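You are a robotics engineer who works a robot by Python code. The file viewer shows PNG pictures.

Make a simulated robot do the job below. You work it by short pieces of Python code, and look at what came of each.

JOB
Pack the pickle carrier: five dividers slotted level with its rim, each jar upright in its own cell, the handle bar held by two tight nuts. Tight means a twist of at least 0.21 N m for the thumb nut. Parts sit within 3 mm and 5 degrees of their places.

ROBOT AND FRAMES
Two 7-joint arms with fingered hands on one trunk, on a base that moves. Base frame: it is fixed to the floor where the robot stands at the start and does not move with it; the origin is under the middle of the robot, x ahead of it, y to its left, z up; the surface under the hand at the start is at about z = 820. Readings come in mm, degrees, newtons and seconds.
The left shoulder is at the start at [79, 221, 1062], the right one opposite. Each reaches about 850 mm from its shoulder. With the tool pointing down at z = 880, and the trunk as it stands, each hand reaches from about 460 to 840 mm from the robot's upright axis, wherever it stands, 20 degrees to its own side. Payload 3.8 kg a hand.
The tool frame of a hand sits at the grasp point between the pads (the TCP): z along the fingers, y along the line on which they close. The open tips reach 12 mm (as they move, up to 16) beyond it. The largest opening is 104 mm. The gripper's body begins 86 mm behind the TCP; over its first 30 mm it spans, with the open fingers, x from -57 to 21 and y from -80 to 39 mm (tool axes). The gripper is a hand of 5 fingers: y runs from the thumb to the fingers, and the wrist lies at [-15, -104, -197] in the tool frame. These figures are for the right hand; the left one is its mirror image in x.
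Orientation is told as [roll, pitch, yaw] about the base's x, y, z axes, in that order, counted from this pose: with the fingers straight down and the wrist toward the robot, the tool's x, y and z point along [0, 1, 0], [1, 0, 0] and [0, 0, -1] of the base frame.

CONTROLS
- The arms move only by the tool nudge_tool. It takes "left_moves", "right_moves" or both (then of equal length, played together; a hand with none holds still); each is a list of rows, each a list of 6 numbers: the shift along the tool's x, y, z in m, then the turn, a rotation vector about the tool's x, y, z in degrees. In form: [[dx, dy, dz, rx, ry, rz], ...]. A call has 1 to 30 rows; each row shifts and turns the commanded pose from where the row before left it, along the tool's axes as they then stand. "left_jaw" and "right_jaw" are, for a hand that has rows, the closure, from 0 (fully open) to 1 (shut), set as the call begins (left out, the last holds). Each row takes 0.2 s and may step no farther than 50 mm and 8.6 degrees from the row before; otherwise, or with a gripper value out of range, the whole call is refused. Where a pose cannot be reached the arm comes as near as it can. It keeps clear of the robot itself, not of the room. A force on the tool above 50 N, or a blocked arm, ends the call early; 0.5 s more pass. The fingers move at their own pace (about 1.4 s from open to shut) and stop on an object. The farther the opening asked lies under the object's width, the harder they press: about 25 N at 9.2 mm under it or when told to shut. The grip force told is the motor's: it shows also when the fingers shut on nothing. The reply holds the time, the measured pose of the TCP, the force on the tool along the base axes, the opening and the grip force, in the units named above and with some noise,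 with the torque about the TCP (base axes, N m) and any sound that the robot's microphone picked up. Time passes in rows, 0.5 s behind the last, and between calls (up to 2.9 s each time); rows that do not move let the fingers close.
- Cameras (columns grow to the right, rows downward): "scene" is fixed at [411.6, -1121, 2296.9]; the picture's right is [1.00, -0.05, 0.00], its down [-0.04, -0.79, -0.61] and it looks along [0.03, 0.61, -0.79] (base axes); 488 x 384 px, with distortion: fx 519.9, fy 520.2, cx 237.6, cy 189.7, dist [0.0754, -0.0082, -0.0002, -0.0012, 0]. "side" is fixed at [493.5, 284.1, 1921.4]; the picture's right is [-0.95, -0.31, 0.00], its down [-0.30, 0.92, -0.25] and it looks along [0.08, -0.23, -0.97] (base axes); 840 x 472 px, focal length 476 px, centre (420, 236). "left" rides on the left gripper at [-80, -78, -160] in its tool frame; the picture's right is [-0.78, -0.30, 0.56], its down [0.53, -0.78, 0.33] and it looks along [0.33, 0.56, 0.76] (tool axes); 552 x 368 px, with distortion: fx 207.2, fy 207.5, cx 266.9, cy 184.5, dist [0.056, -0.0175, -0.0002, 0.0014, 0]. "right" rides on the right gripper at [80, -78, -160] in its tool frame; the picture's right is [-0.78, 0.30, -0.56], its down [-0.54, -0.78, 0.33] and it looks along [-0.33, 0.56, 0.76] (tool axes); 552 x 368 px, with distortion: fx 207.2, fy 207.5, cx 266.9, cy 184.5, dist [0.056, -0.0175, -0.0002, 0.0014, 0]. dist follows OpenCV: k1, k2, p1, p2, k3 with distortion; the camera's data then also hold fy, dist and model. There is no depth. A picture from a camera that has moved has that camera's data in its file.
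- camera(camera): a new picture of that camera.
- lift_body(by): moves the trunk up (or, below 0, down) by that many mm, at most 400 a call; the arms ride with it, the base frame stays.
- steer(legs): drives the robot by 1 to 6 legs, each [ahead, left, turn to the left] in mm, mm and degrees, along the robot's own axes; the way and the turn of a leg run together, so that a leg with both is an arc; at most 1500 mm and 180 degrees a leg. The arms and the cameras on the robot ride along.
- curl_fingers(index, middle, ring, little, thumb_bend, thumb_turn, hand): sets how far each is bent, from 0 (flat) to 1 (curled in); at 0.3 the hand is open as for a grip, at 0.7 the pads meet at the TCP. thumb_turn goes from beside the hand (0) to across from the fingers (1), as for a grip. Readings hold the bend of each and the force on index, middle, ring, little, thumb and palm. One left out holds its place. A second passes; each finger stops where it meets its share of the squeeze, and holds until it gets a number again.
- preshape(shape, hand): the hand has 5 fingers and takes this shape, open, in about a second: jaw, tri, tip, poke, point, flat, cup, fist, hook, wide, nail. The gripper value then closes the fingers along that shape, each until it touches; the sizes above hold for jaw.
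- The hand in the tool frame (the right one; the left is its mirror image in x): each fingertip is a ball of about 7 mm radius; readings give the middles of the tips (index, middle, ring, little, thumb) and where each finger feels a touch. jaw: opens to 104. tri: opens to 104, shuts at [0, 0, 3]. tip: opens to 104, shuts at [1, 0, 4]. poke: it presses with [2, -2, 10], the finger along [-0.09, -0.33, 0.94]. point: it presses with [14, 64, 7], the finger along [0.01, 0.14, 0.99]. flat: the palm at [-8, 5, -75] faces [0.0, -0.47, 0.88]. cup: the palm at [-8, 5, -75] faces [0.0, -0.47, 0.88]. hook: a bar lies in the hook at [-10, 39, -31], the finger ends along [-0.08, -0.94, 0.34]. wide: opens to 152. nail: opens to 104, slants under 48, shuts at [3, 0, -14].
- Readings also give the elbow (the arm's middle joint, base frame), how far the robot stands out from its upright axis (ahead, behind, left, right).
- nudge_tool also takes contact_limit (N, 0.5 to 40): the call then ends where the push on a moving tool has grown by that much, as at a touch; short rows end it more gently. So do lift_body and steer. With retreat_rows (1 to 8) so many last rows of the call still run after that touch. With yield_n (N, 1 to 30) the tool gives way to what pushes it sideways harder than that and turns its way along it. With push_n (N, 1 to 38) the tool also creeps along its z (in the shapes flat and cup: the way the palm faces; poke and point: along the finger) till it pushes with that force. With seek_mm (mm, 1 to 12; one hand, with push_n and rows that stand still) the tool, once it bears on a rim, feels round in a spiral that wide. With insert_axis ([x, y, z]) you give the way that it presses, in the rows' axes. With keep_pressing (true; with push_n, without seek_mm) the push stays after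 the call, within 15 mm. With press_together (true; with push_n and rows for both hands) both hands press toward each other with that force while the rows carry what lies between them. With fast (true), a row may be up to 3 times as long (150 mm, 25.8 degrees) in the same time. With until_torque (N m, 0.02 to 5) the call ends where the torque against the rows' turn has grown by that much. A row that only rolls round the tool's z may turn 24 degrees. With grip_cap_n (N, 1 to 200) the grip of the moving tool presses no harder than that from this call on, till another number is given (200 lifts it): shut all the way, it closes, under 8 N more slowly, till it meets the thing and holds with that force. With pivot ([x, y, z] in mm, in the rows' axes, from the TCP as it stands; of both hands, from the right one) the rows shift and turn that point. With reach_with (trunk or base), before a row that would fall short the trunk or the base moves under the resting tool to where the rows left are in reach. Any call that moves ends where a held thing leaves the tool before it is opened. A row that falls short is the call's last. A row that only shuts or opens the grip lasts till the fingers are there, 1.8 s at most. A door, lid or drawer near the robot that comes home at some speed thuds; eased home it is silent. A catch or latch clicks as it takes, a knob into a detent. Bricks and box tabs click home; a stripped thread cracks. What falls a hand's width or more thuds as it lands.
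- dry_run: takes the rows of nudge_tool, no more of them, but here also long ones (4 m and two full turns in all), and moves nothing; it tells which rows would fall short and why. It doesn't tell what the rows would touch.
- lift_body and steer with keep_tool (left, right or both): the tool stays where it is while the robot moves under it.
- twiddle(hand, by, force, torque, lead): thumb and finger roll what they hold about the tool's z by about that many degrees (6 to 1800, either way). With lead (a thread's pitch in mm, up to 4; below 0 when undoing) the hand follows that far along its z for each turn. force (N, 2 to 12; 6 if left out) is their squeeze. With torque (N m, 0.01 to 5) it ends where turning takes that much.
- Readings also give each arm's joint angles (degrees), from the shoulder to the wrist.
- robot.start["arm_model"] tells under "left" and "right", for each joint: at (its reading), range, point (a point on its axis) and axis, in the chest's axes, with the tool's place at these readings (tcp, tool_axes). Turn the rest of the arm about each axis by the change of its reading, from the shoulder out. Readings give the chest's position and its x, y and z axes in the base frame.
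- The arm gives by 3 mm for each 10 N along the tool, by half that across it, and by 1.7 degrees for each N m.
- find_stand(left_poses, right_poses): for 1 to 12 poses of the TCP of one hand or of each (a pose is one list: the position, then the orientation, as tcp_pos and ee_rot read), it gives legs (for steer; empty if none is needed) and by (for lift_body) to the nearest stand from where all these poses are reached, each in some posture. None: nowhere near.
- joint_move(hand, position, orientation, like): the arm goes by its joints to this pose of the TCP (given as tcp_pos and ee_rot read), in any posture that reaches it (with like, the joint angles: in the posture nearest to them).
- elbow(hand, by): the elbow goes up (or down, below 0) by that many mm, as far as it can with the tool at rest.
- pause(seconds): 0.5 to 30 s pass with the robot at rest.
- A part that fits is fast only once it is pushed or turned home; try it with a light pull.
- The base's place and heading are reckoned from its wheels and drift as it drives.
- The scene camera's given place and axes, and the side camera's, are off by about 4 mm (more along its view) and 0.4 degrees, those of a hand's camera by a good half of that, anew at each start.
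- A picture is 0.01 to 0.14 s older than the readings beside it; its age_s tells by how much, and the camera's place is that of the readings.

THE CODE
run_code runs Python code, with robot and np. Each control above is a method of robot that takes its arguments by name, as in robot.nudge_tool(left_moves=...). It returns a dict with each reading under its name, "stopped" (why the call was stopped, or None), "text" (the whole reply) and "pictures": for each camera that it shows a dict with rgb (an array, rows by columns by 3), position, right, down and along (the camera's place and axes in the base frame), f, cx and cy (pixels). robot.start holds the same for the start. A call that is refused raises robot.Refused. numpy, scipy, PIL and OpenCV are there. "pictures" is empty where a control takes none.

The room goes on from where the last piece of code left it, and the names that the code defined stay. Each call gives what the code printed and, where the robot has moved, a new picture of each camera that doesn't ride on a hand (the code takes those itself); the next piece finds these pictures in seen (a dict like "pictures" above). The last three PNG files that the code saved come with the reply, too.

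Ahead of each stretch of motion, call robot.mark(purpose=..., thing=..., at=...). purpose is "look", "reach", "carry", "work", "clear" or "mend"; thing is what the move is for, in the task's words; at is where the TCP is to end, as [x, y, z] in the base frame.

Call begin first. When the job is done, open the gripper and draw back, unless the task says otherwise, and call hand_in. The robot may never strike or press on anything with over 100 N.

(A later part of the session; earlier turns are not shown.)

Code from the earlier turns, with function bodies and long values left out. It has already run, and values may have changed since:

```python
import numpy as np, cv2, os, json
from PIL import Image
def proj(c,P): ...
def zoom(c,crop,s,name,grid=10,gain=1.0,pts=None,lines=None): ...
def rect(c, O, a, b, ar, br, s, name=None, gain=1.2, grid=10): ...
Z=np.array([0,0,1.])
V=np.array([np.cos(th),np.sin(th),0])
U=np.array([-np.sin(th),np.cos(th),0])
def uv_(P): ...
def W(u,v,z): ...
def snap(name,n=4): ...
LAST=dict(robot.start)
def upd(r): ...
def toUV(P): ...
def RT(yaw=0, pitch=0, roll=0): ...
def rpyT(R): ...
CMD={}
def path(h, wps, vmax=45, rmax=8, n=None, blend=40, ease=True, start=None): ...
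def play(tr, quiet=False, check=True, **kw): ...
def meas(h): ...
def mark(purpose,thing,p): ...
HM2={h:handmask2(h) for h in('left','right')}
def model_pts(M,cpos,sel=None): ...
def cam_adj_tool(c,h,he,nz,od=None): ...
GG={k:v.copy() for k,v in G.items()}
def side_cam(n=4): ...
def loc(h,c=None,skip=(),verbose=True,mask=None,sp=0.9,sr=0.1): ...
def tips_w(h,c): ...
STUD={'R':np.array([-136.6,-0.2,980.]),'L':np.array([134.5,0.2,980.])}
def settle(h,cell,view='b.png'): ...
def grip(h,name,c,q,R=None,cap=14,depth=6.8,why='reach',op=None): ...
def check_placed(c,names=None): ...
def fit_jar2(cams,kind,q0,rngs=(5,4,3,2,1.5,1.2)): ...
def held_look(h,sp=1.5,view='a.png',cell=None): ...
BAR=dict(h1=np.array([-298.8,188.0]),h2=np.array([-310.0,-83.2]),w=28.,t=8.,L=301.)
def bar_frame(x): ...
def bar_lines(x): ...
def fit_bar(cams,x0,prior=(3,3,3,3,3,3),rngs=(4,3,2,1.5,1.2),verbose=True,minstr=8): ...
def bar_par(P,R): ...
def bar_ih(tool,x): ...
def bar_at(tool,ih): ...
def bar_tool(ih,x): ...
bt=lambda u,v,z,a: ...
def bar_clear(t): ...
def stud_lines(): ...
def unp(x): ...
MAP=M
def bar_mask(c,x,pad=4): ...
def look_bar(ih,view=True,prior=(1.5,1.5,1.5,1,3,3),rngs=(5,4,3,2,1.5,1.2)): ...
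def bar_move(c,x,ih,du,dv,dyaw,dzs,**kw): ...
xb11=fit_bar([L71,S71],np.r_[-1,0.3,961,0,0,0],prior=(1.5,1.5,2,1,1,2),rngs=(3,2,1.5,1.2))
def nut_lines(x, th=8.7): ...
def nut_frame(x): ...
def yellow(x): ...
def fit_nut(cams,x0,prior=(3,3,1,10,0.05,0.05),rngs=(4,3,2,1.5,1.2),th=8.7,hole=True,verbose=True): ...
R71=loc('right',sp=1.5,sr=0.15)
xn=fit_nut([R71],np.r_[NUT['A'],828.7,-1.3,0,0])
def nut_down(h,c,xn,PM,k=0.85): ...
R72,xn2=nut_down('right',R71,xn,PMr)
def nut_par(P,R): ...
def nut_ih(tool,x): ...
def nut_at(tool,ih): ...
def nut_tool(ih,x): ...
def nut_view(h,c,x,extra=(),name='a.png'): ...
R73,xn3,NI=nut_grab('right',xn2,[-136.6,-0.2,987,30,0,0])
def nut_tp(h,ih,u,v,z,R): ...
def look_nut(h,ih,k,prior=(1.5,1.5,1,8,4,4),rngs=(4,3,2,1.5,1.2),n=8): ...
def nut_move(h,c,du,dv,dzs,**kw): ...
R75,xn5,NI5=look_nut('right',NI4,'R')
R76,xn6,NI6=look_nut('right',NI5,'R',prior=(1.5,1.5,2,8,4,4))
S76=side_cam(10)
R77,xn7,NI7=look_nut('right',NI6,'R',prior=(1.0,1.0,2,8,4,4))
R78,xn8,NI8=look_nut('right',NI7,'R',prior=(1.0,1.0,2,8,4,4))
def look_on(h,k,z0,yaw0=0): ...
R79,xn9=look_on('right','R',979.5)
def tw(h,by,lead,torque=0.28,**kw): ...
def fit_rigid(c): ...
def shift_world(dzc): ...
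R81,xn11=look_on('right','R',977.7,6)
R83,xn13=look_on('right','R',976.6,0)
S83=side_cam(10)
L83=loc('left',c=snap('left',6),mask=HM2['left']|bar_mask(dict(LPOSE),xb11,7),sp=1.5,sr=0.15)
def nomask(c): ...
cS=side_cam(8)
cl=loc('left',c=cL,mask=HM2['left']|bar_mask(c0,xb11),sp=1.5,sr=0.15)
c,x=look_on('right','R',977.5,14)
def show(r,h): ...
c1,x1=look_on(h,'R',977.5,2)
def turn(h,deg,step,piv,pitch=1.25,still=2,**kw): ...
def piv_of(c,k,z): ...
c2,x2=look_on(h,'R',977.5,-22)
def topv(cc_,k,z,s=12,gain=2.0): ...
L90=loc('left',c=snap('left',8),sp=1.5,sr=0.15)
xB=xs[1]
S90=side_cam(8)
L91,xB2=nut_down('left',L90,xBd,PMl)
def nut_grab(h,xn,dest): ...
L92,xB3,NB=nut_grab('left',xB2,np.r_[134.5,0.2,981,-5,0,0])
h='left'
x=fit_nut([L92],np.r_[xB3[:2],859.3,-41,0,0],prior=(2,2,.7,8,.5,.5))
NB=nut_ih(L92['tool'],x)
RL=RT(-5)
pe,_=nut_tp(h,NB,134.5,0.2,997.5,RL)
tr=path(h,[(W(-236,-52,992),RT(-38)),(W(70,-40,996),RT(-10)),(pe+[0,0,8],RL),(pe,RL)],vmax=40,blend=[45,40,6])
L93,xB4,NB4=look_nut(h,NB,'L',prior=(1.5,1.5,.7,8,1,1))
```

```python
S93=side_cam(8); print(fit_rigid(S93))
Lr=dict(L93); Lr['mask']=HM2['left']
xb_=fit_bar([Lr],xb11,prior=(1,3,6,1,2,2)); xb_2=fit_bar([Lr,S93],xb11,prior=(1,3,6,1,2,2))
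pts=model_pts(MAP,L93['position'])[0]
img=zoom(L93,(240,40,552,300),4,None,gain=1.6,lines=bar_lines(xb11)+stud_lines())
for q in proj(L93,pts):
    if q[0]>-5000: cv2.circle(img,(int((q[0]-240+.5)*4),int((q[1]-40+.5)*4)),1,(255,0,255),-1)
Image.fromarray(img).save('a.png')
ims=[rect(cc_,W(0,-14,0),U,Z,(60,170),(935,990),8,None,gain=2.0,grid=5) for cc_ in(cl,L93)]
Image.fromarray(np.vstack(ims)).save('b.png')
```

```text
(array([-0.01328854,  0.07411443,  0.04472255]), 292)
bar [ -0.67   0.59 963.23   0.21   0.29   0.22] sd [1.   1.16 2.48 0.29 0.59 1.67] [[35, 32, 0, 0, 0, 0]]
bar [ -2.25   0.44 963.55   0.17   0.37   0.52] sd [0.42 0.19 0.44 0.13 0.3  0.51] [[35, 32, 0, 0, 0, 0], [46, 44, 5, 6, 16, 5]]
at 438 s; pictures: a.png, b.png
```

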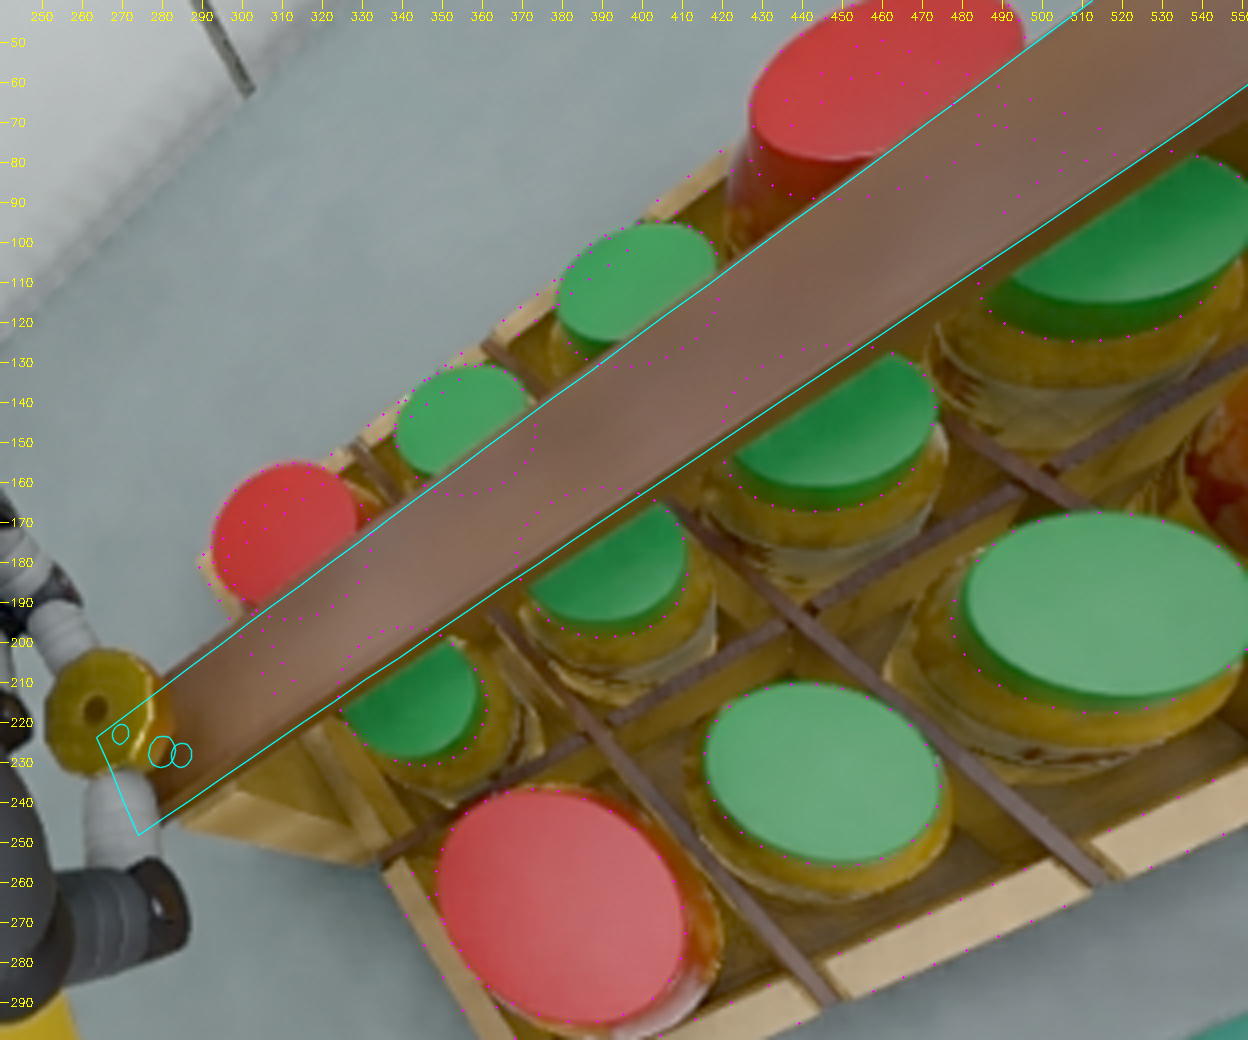

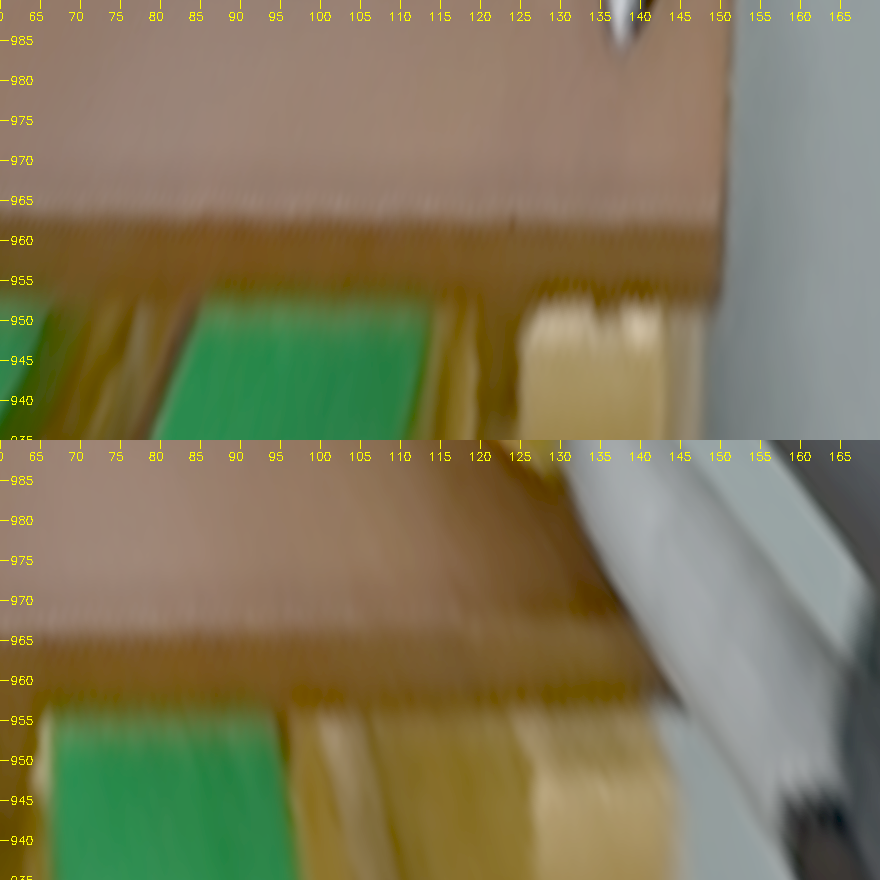

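```python
for nm in('S71','S75','S76','S80','S83','cS','S90','S93'):
    cc_=globals()[nm]; xb_=fit_bar([cc_],xb11,prior=(2,3,.01,2,.01,.01),verbose=False); P,R=bar_frame(xb_)
    print(nm,np.round(xb_,2),'ends',uv_(P+135.7*R[:,0]),uv_(P-135.7*R[:,0]))
ims=[rect(cc_,W(134.5,0,962),-U,V,(-30,40),(-25,25),9,None,gain=1.6,grid=5) for cc_ in(cS,S90)]
ims2=[rect(cc_,W(134.5,0,962),-U,V,(-30,40),(-25,25),9,None,gain=1.6,grid=5) for cc_ in(cl,L93)]
Image.fromarray(np.vstack([np.hstack(ims),np.hstack(ims2)])).save('a.png')
```

```text
S71 [ -0.66   0.19 961.83  -0.21  -0.29   0.33] ends [135.   -0.3 961.1] [-136.4    0.7  962.5]
S75 [ -0.49   0.14 961.83  -0.11  -0.29   0.33] ends [135.2  -0.1 961.1] [-136.2    0.4  962.5]
S76 [ -0.46   0.22 961.83  -0.14  -0.29   0.33] ends [135.2  -0.1 961.1] [-136.2    0.5  962.5]
S80 [ -1.21  -1.21 961.83   0.64  -0.29   0.33] ends [134.5   0.3 961.1] [-136.9   -2.7  962.5]
S83 [  0.42   0.21 961.83  -0.24  -0.29   0.33] ends [136.1  -0.4 961.1] [-135.3    0.8  962.5]
cS [  0.45   0.18 961.83  -0.26  -0.29   0.33] ends [136.1  -0.4 961.1] [-135.3    0.8  962.5]
S90 [ -1.59   0.67 961.83   0.23  -0.29   0.33] ends [134.1   1.2 961.1] [-137.3    0.1  962.5]
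S93 [ -2.89   0.62 961.83   0.22  -0.29   0.33] ends [132.8   1.1 961.1] [-138.6    0.1  962.5]
at 438 s; pictures: a.png
```

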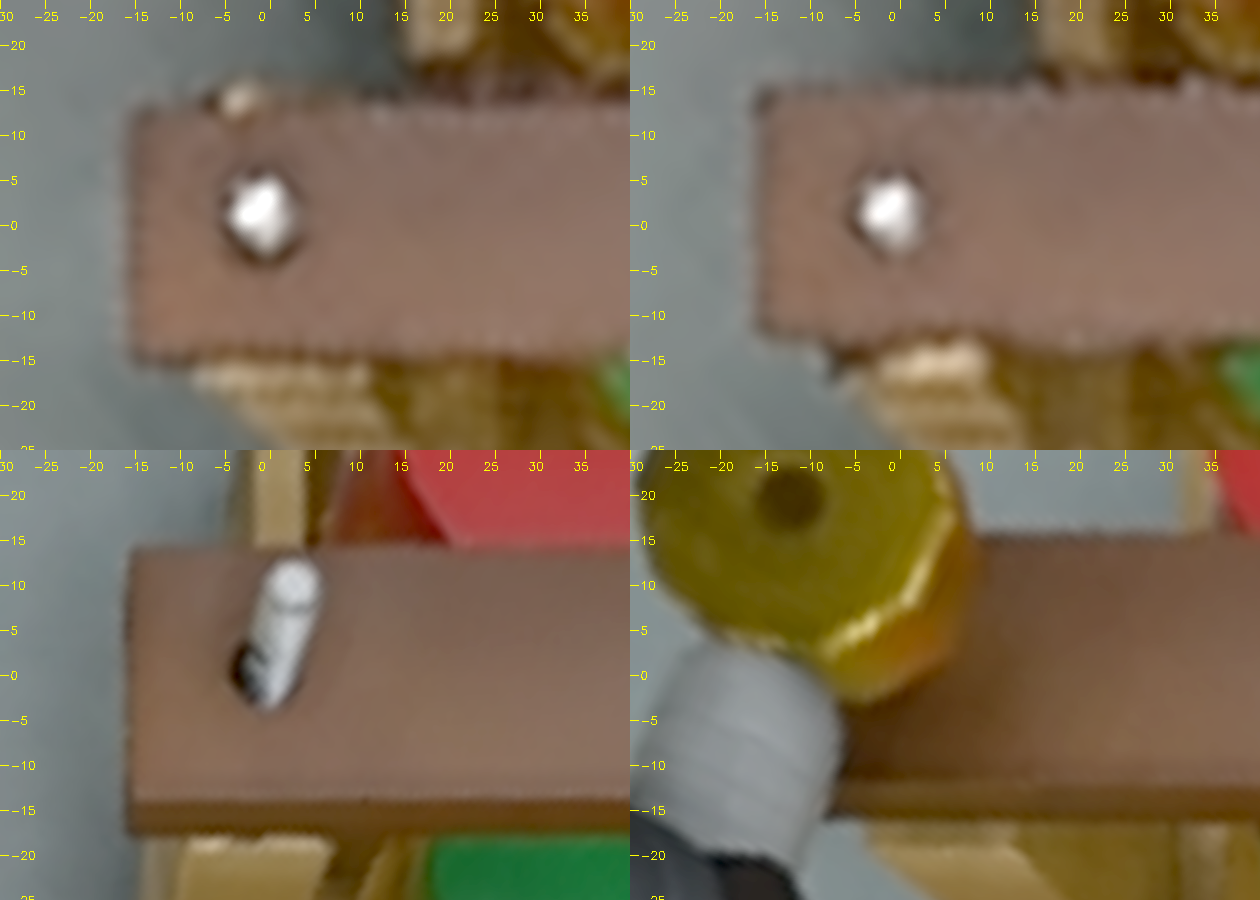

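```python
def nm_(cc_,h):
    d=dict(cc_); d['mask']=HM2[h]; return d
def ends(x): P,R=bar_frame(x); return 'L',uv_(P+135.7*R[:,0]),'R',uv_(P-135.7*R[:,0])
print(BAR)
for nm,cams in(('c,cS,cl',[nm_(c,'right'),cS,nm_(cl,'left')]),('c,cS',[nm_(c,'right'),cS]),('c',[nm_(c,'right')]),('c1,cS',[nm_(c1,'right'),cS]),('c2,S90',[nm_(c2,'right'),S90]),('c2,S90,L93',[nm_(c2,'right'),S90,nm_(L93,'left')]),('R83,S83,L83',[nm_(R83,'right'),S83,nm_(L83,'left')]),('R76,S76',[nm_(R76,'right'),S76])):
    x=fit_bar(cams,xb11,prior=(1,3,6,1,2,1),verbose=True); print('   ',nm,*ends(x))
ims=[rect(cc_,W(0,-14,0),U,Z,(-170,-60),(935,990),8,None,gain=2.2,grid=5) for cc_ in(R76,R79,c1,c2)]
Image.fromarray(np.vstack([np.hstack(ims[:2]),np.hstack(ims[2:])])).save('a.png')
```

```text
{'h1': array([-298.8,  188. ]), 'h2': array([-310. ,  -83.2]), 'w': 28.0, 't': 8.0, 'L': 301.0}
bar [  0.32   0.26 962.95  -0.26   0.15  -0.05] sd [0.16 0.17 0.35 0.11 0.22 0.4 ] [[31, 29, 0, 0, 0, 0], [47, 47, 3, 6, 12, 11], [28, 30, 0, 6, 0, 13]]
    c,cS,cl L [136.   -0.4 963.3] R [-135.4    0.9  962.6]
bar [  0.12   0.07 963.14  -0.33   0.2    0.06] sd [0.31 0.17 0.34 0.12 0.24 0.43] [[31, 29, 0, 0, 0, 0], [45, 47, 3, 6, 12, 12]]
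    c,cS L [135.8  -0.7 963.6] R [-135.6    0.9  962.7]
bar [ -0.67  -0.15 963.57  -0.18  -0.1    0.22] sd [1.   0.85 1.55 0.34 0.62 0.94] [[31, 29, 0, 0, 0, 0]]
    c L [135.   -0.6 963.3] R [-136.4    0.3  963.8]
bar [  0.15   0.04 963.09  -0.29   0.13  -0.18] sd [0.31 0.17 0.34 0.12 0.25 0.44] [[30, 29, 0, 0, 0, 0], [43, 47, 3, 6, 12, 12]]
    c1,cS L [135.8  -0.6 963.4] R [-135.6    0.7  962.8]
bar [ -1.6    0.44 963.34   0.19   0.53   0.45] sd [0.38 0.18 0.49 0.12 0.36 0.59] [[24, 22, 0, 0, 0, 0], [50, 45, 5, 6, 13, 12]]
    c2,S90 L [134.1   0.9 964.6] R [-137.3   -0.   962.1]
bar [ -1.46   0.33 963.71   0.26   0.26   0.59] sd [0.38 0.17 0.39 0.11 0.26 0.42] [[25, 22, 0, 0, 0, 0], [50, 46, 6, 6, 14, 13], [35, 32, 0, 0, 0, 0]]
    c2,S90,L93 L [134.2   0.9 964.3] R [-137.2   -0.3  963.1]
bar [  0.31   0.29 962.86  -0.25   0.16  -0.1 ] sd [0.16 0.17 0.35 0.11 0.22 0.4 ] [[31, 29, 0, 0, 0, 0], [47, 47, 3, 6, 12, 12], [28, 30, 0, 6, 0, 13]]
    R83,S83,L83 L [136.   -0.3 963.2] R [-135.4    0.9  962.5]
bar [ -0.64   0.04 963.17  -0.17  -0.08   0.04] sd [0.32 0.17 0.37 0.12 0.26 0.46] [[30, 29, 0, 0, 0, 0], [46, 48, 3, 6, 3, 15]]
    R76,S76 L [135.1  -0.4 963. ] R [-136.3    0.4  963.4]
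at 438 s; pictures: a.png
```

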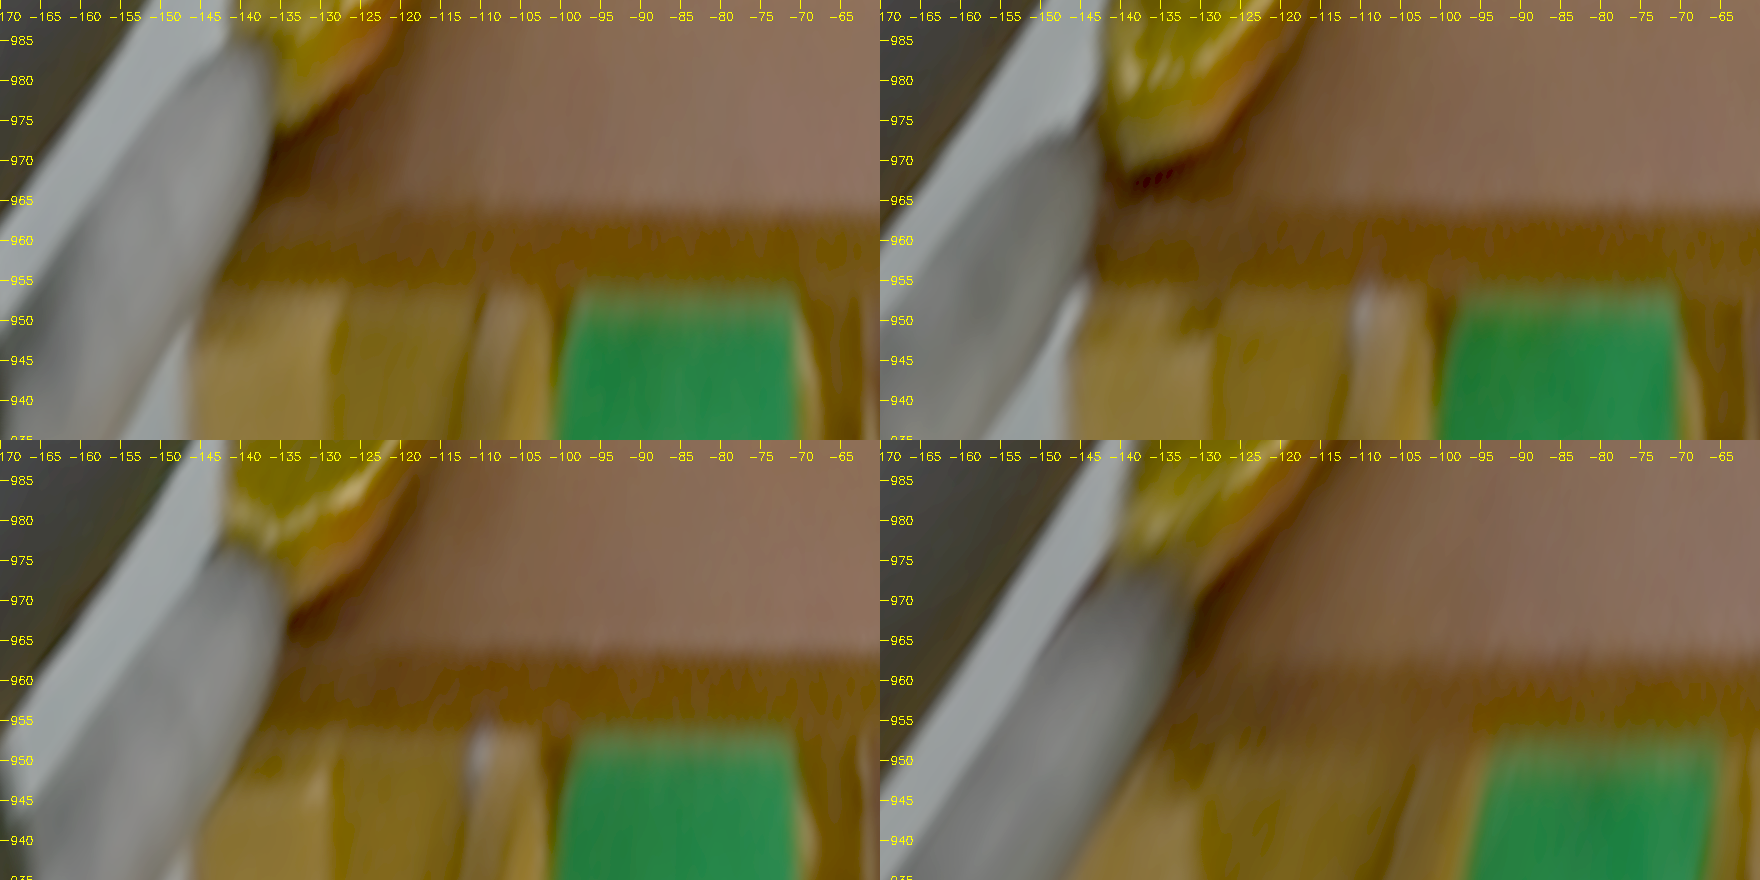

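```python
xb12=fit_bar([nm_(c2,'right'),S90,nm_(L93,'left')],xb11,prior=(.3,3,6,1,.1,.1)); xb12[2]=963.0; xb11_old=xb11.copy(); xb11=xb12
r=nut_move('left',L93,2.9*.8,-0.8*.8,[-0.5,-1.2,-1.5],quiet=True); show(r,'left')
L94,xB5,NB5=look_nut('left',NB4,'L',prior=(1.5,1.5,.5,8,1,1),n=12)
```

```text
bar [ -0.64   0.47 963.4    0.47  -0.24   0.33] sd [0.26 0.14 0.32 0.05 0.09 0.1 ] [[24, 22, 0, 0, 0, 0], [50, 48, 6, 6, 10, 16], [35, 32, 0, 0, 0, 0]]
t 439.1 rot [0.2, 0.0, -27.8] F [-0.5, 0.1, -0.2] None M [0.01, 0.04, -0.02] w 21.6 g 2.8 ff [4.4, 0.0, 0.0, 0.0, 4.2, 0.1] 
  tips [-3.4, 16.5, -14.4] [-2.4, -20.0, -15.0] touch [[-3.6, 13.5, -14.0], None, None, None, [-3.8, -14.9, -13.9]] stopped None {"left joints allow a turn about the tool's z of": [180.0, -150.0]}
left n 198 nz [-1.21 -0.3   1.37  0.03 -0.06 -0.03] true tcp [137.    1.5 977.7] [ 0.13  0.18 -5.09] cmd [137.4   1.2 976.1] [ 0.09  0.1  -5.11] true-cmd [-0.3  0.3  1.6]
nut [133.53   0.61 993.24  -4.21   0.49  -0.32] sd [0.27 0.33 0.45 3.03 0.91 0.9 ] [19, 14]
in hand [ -3.5  -0.6 -15.5] bottom of hole - stud top [-1.04  0.45  5.24]
at 439 s; pictures: scene, side, a.png
```

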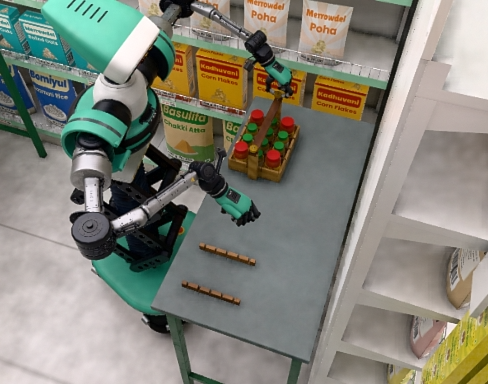

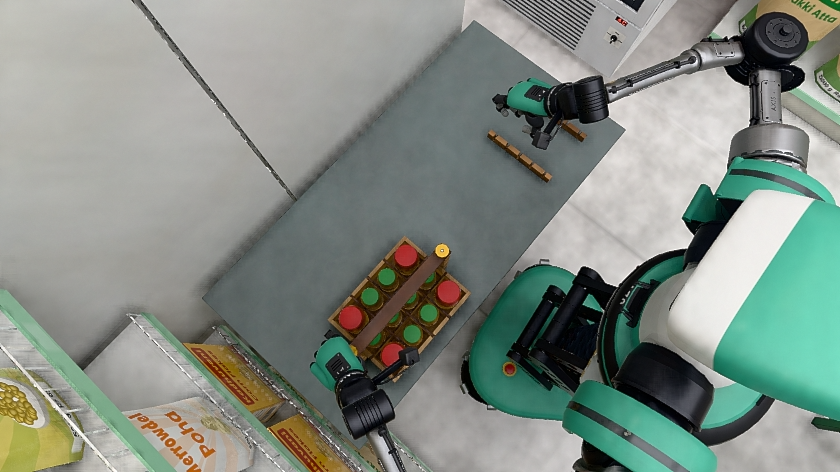

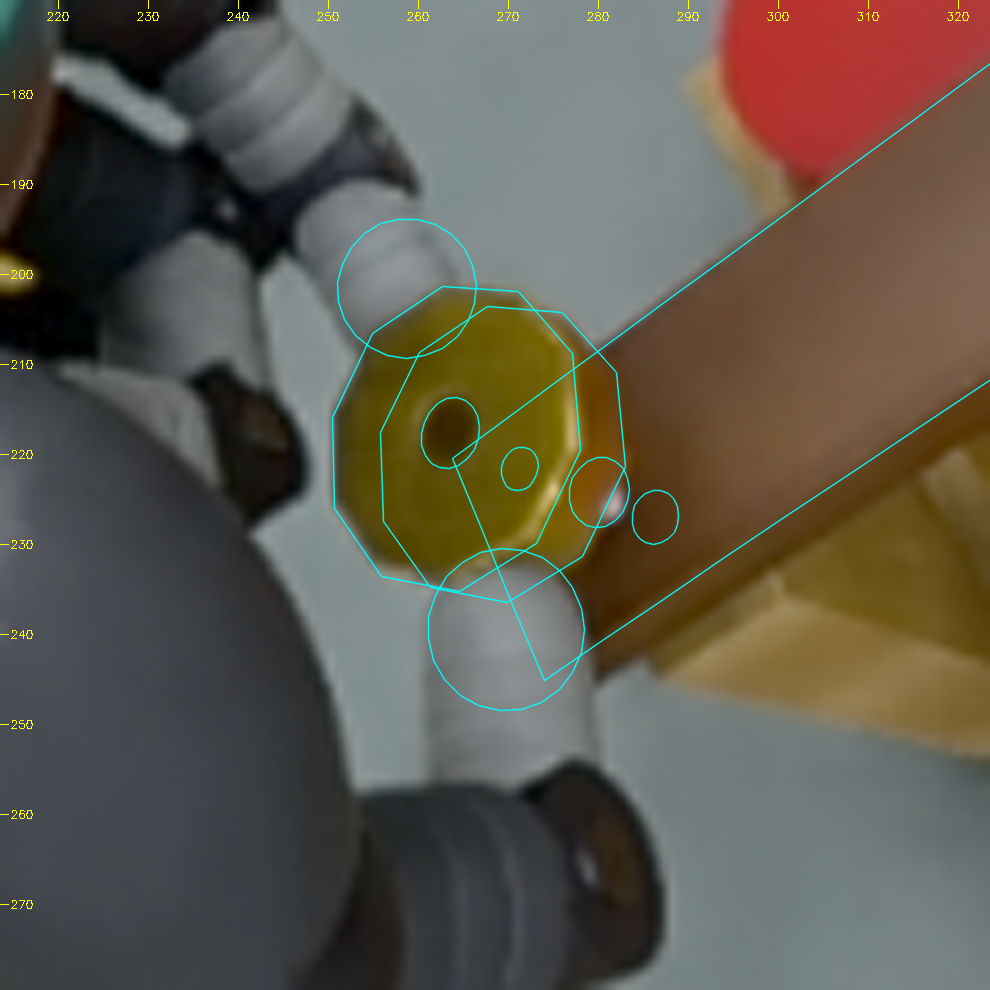

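```python
r=nut_move('left',L94,0.9,-0.4,[-1,-2.5,-4.5,-6.5,-8,-8,-8],quiet=True,contact_limit=2.0); show(r,'left')
L95,xB6,NB6=look_nut('left',NB5,'L',prior=(1.5,1.5,1,8,5,5),n=12)
```

```text
t 440.4 rot [0.2, 0.0, -27.8] F [1.6, -1.2, -1.6] None M [0.01, 0.03, 0.04] w 21.6 g 2.5 ff [3.5, 0.0, 0.0, 0.0, 2.4, 0.0] 
  tips [-3.4, 16.5, -14.4] [-2.4, -20.0, -15.0] touch [[-5.4, 12.1, -12.8], None, None, None, [-5.1, -14.0, -12.5]] stopped stopped in row 4 (left hand): the force on the tool changed by as much as was asked; the commanded pose now lies on the row's line, as far along as the tool got {"left joints allow a turn about the tool's z of": [180.0, -80.0], 'stopped in row 4 (left hand)': "the force on the tool changed by as much as was asked; the commanded pose now lies on the row's line, as far along as the tool got"}
left n 196 nz [-0.98 -0.07 -0.87  0.06  0.01  0.08] true tcp [139.   1. 975.] [ 0.05  0.17 -5.11] cmd [138.5   1.8 975.8] [-0.    0.14 -5.59] true-cmd [ 0.5 -0.7 -0.8]
nut [134.85   1.17 990.12  -4.59   6.44   4.99] sd [0.38 0.57 0.88 3.4  1.88 2.01] [21, 3]
in hand [ -4.1   0.4 -15.2] bottom of hole - stud top [-0.55  0.27  2.2 ]
at 440 s; pictures: scene, side, a.png
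```

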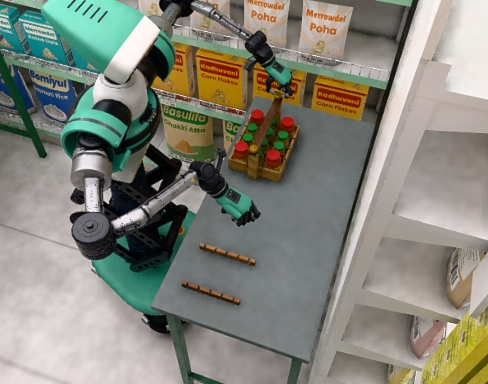

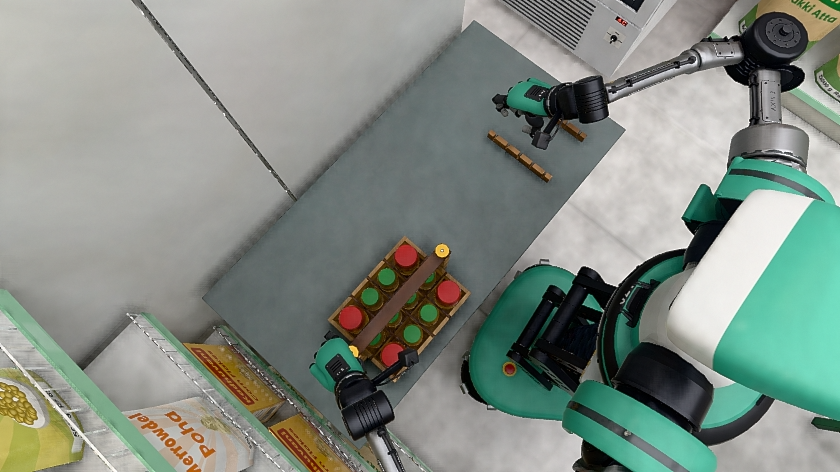

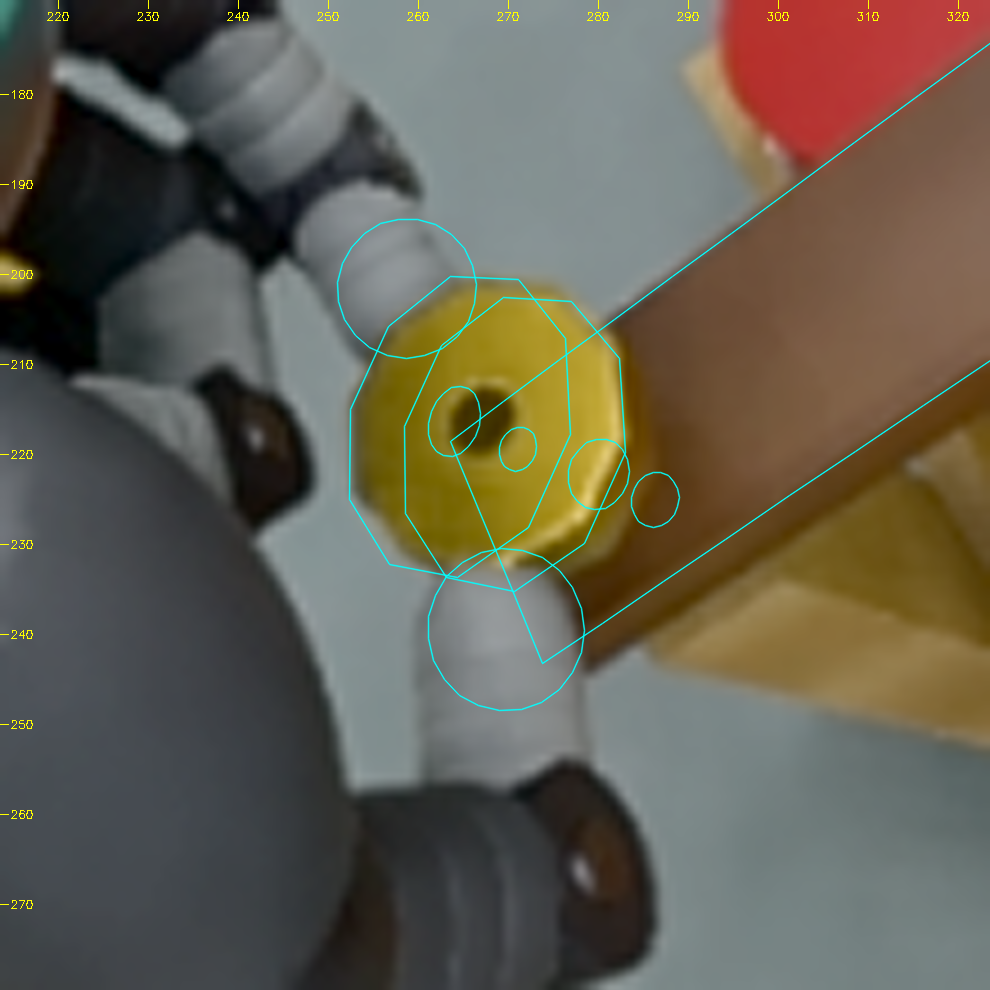

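```python
for lu in(-12,-18,-25):
    x=fit_nut([L95],np.r_[132.5,1.0,990.5,-4,lu,0],prior=(2,2,1.5,8,10,6),th=9.0)
    P,R=nut_frame(x); print('   bottom of hole - stud',np.round(toUV(P-10*R[:,2])[0]-STUD['L'],2),'centre in hand',np.round(L95['tool'][1].T@(P-5*R[:,2]-L95['tool'][0]),1))
xB6=x
P,R=nut_frame(xB5); print('before: centre in hand',np.round(L94['tool'][1].T@(P-5*R[:,2]-L94['tool'][0]),1))
a=zoom(L95,(235,185,305,255),9,None,gain=1.5,lines=nut_lines(x,9.5)+stud_lines()); b=zoom(L95,(235,185,305,255),9,None,gain=1.8); Image.fromarray(np.hstack([a,b])).save('a.png')
S95=side_cam(8)
ims=[rect(cc_,W(134.5,0,985),-U,V,(-30,30),(-30,30),9,None,gain=1.6,grid=5) for cc_ in(S90,S93,S95)]
Image.fromarray(np.hstack(ims)).save('b.png')
```

```text
nut [132.59   0.13 988.94  -2.84 -10.54  -2.49] sd [0.42 0.47 0.85 2.69 1.95 1.99] [21, 14]
   bottom of hole - stud [-0.08  0.36 -0.88] centre in hand [-5.5 -0.2 -9.1]
nut [132.57   0.13 988.93  -2.78 -10.97  -2.47] sd [0.43 0.47 0.85 2.68 1.96 2.  ] [21, 14]
   bottom of hole - stud [-0.03  0.36 -0.88] centre in hand [-5.5 -0.2 -9.1]
nut [132.53   0.13 988.92  -2.76 -11.43  -2.47] sd [0.43 0.47 0.85 2.68 1.98 2.02] [21, 14]
   bottom of hole - stud [ 0.02  0.36 -0.87] centre in hand [-5.5 -0.2 -9.1]
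before: centre in hand [ -3.6  -0.6 -10.5]
at 440 s; pictures: a.png, b.png
```

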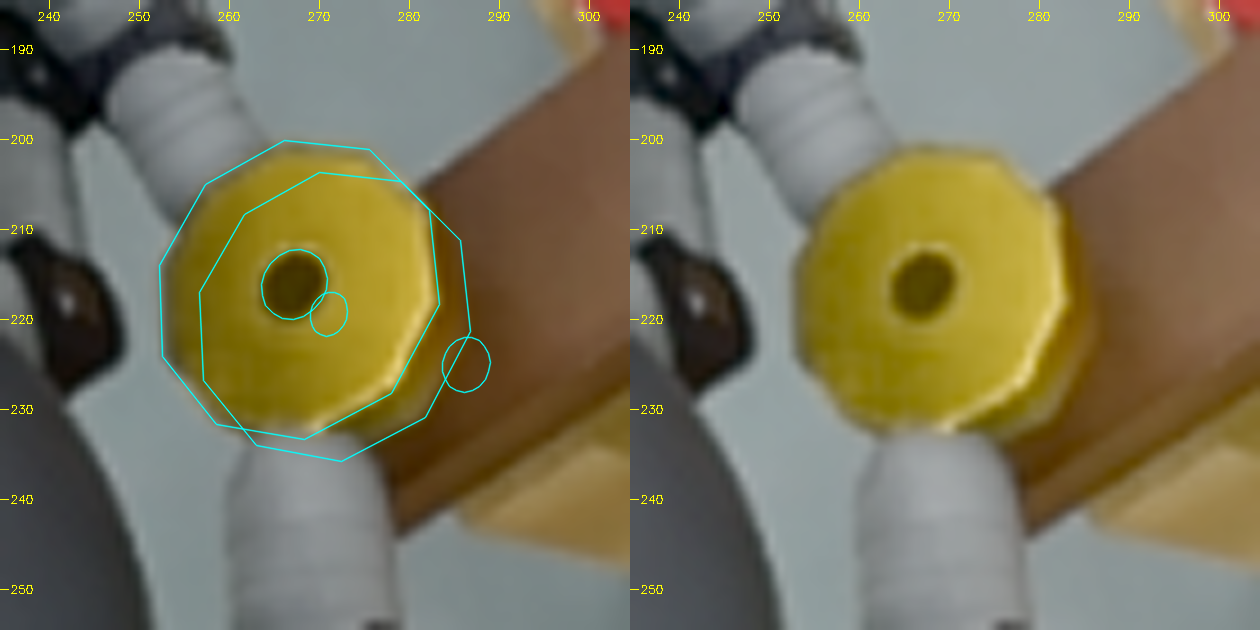

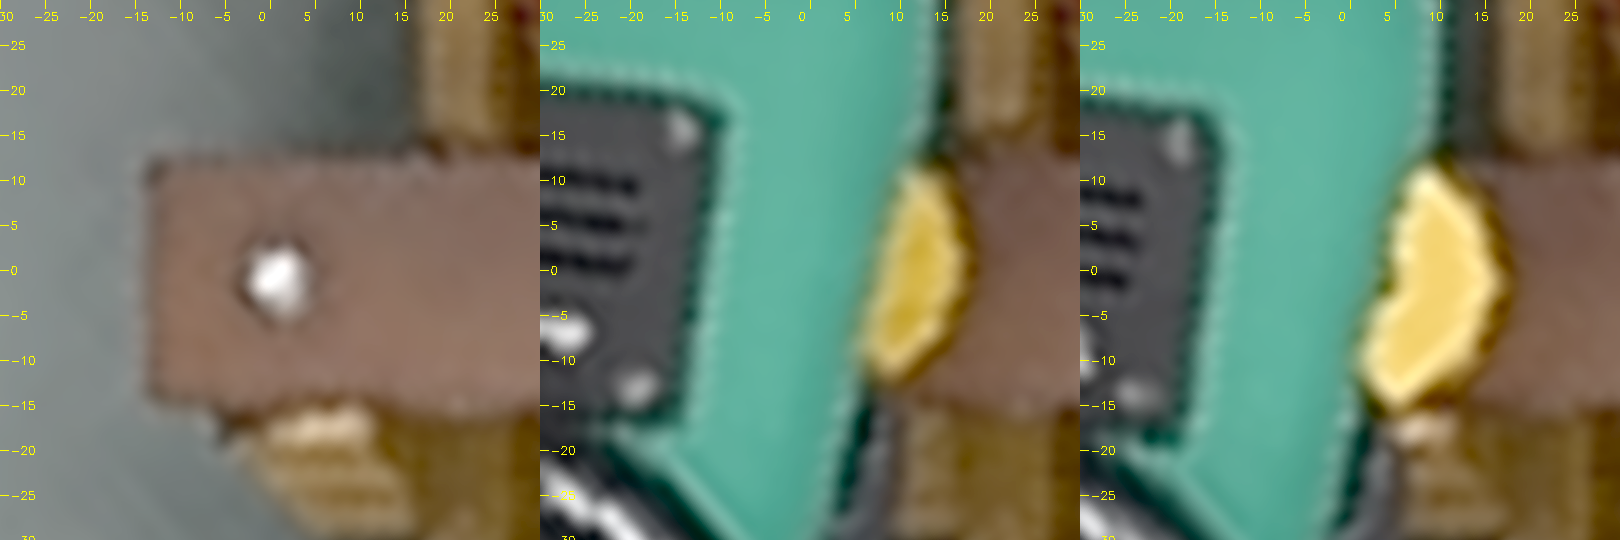

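```python
r=nut_move('left',L95,1.5,-0.1,[-0.8,-1.6,-3,-4.2,-4.2],quiet=True,contact_limit=3.0); show(r,'left')
def look_nut2(h,x0,k,leans=(-12,-4,4),n=12,th=9.0):
    raw=snap(h,n); c0=cam_adj_tool(raw,h,GG[h],np.zeros(6),GG['od']); c=loc(h,c=raw,mask=HM2[h]|bar_mask(c0,xb11),sp=1.5,sr=0.15)
    xs=[]
    for lu in leans:
        x=x0(c).copy(); x[4]=lu; x[5]=0; x=fit_nut([c],x,prior=(2,2,1.5,8,10,6),th=th); P,R=nut_frame(x); xs.append(x)
        print('   bottom of hole - stud',np.round(toUV(P-10*R[:,2])[0]-STUD[k],2),'centre in hand',np.round(c['tool'][1].T@(P-5*R[:,2]-c['tool'][0]),1))
    x=xs[len(xs)//2]
    a=zoom(c,(232,185,302,255),9,None,gain=1.5,lines=nut_lines(x,9.5)+stud_lines()); b=zoom(c,(232,185,302,255),9,None,gain=1.8); Image.fromarray(np.hstack([a,b])).save('a.png')
    return c,x,nut_ih(c['tool'],x)
NB6=nut_ih(L95['tool'],xB6)
L96,xB7,NB7=look_nut2('left',lambda c:nut_at(c['tool'],NB6),'L')
```

```text
t 442.1 rot [0.2, 0.0, -27.8] F [2.6, 0.1, 1.1] None M [-0.01, 0.04, -0.03] w 19.9 g 4.3 ff [5.0, 0.0, 0.0, 0.0, 3.7, 0.1] 
  tips [-2.8, 16.0, -14.1] [-1.9, -18.3, -14.1] touch [[-4.5, 12.2, -12.9], None, None, None, [-4.7, -12.2, -13.4]] stopped stopped in row 5 (left hand): the force on the tool changed by as much as was asked; the commanded pose now lies on the row's line, as far along as the tool got {"left joints allow a turn about the tool's z of": [180.0, -80.0], 'stopped in row 5 (left hand)': "the force on the tool changed by as much as was asked; the commanded pose now lies on the row's line, as far along as the tool got"}
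left n 195 nz [-1.39 -0.93  0.25  0.01  0.02 -0.04] true tcp [141.5   0.8 973.2] [ 0.09  0.15 -5.05] cmd [142.3   1.4 973. ] [ 0.09  0.13 -5.42] true-cmd [-0.8 -0.6  0.2]
nut [133.19   0.4  985.79   1.3  -12.42  -3.09] sd [0.41 0.46 0.84 2.83 1.64 2.17] [22, 14]
   bottom of hole - stud [ 0.84  0.73 -3.96] centre in hand [-7.2  0.5 -7.8]
nut [133.21   0.41 985.77   1.36 -12.17  -3.07] sd [0.41 0.46 0.83 2.83 1.65 2.17] [22, 14]
   bottom of hole - stud [ 0.81  0.74 -3.99] centre in hand [-7.2  0.5 -7.7]
nut [133.23   0.43 985.75   1.4  -11.91  -3.04] sd [0.41 0.46 0.84 2.84 1.67 2.18] [22, 14]
   bottom of hole - stud [ 0.79  0.75 -4.02] centre in hand [-7.2  0.5 -7.7]
at 442 s; pictures: scene, side, a.png
```

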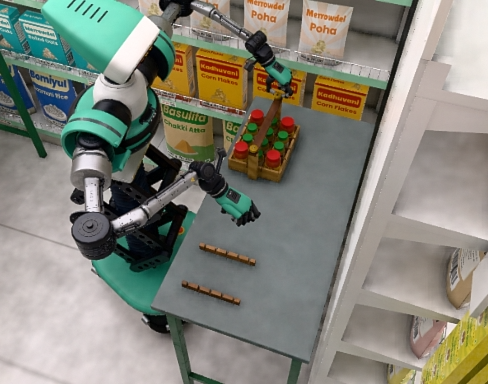

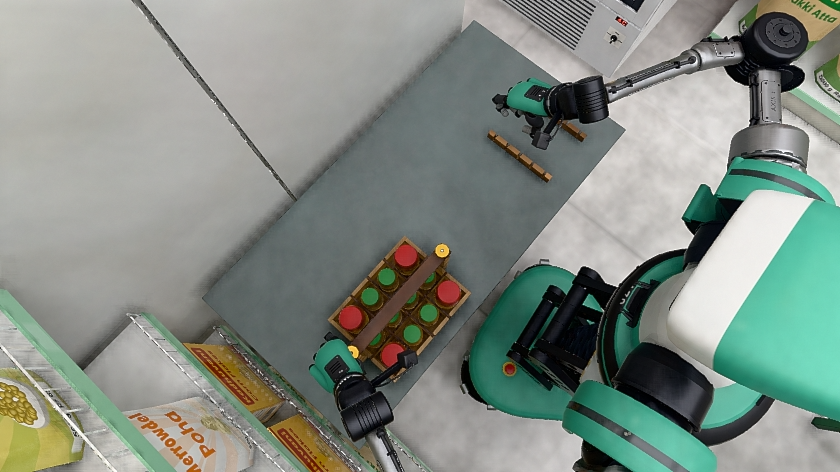

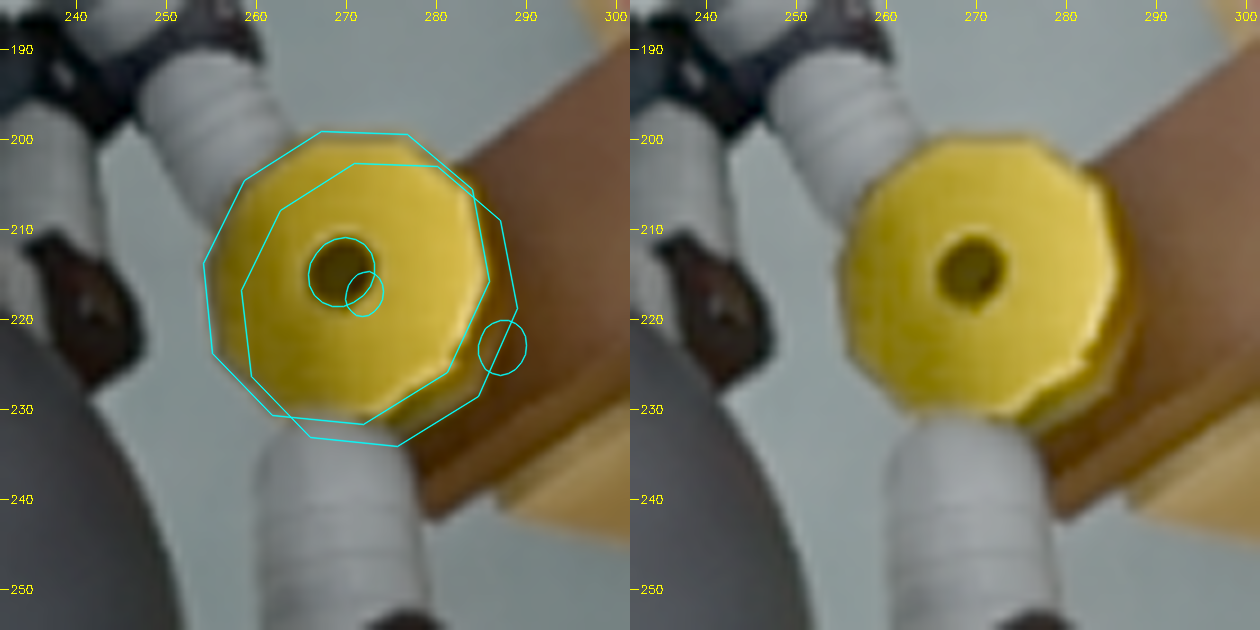

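```python
h='left'
r=upd(robot.nudge_tool(left_moves=[[0,0,0,0,0,0]]*2,left_jaw=0.66)); show(r,h); CMD[h]=list(meas(h))
L97,xB8,NB8=look_nut2('left',lambda c:np.r_[134.3,0.3,981,0,0,0],'L',leans=(-8,0,8))
```

```text
t 443.9 rot [0.2, 0.0, -27.8] F [1.1, -0.5, -0.6] [0.51, 0.07, 0.27] M [0.0, -0.02, 0.03] w 36.2 g 0.1 ff [0.0, 0.1, 0.0, 0.1, 0.1, 0.0] 
  tips [-1.8, 25.2, -13.4] [-2.6, -26.2, -14.9] touch None stopped None {"left joints allow a turn about the tool's z of": [180.0, -80.0]}
left n 199 nz [-1.3  -0.48  0.19  0.08  0.02 -0.04] true tcp [140.9   0.4 972.8] [ 0.06  0.15 -5.11] cmd [141.    1.2 972.6] [ 0.    0.09 -5.47] true-cmd [-0.1 -0.8  0.2]
nut [134.99   1.19 979.71  -7.79   0.1   -0.38] sd [0.51 0.57 0.99 2.99 2.48 2.12] [21, 11]
   bottom of hole - stud [  0.47   1.05 -10.29] centre in hand [-5.8  1.3 -2. ]
nut [135.43   1.08 980.2   -7.84   4.51   0.44] sd [0.44 0.55 0.96 2.89 2.22 1.53] [21, 11]
   bottom of hole - stud [ 0.15  0.8  -9.76] centre in hand [-5.8  1.1 -2.5]
nut [135.46   1.03 980.44  -7.87   5.29   0.89] sd [0.41 0.54 0.94 2.94 2.03 1.6 ] [22, 8]
   bottom of hole - stud [ 0.04  0.68 -9.52] centre in hand [-5.8  1.1 -2.7]
at 444 s; pictures: scene, side, a.png
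```

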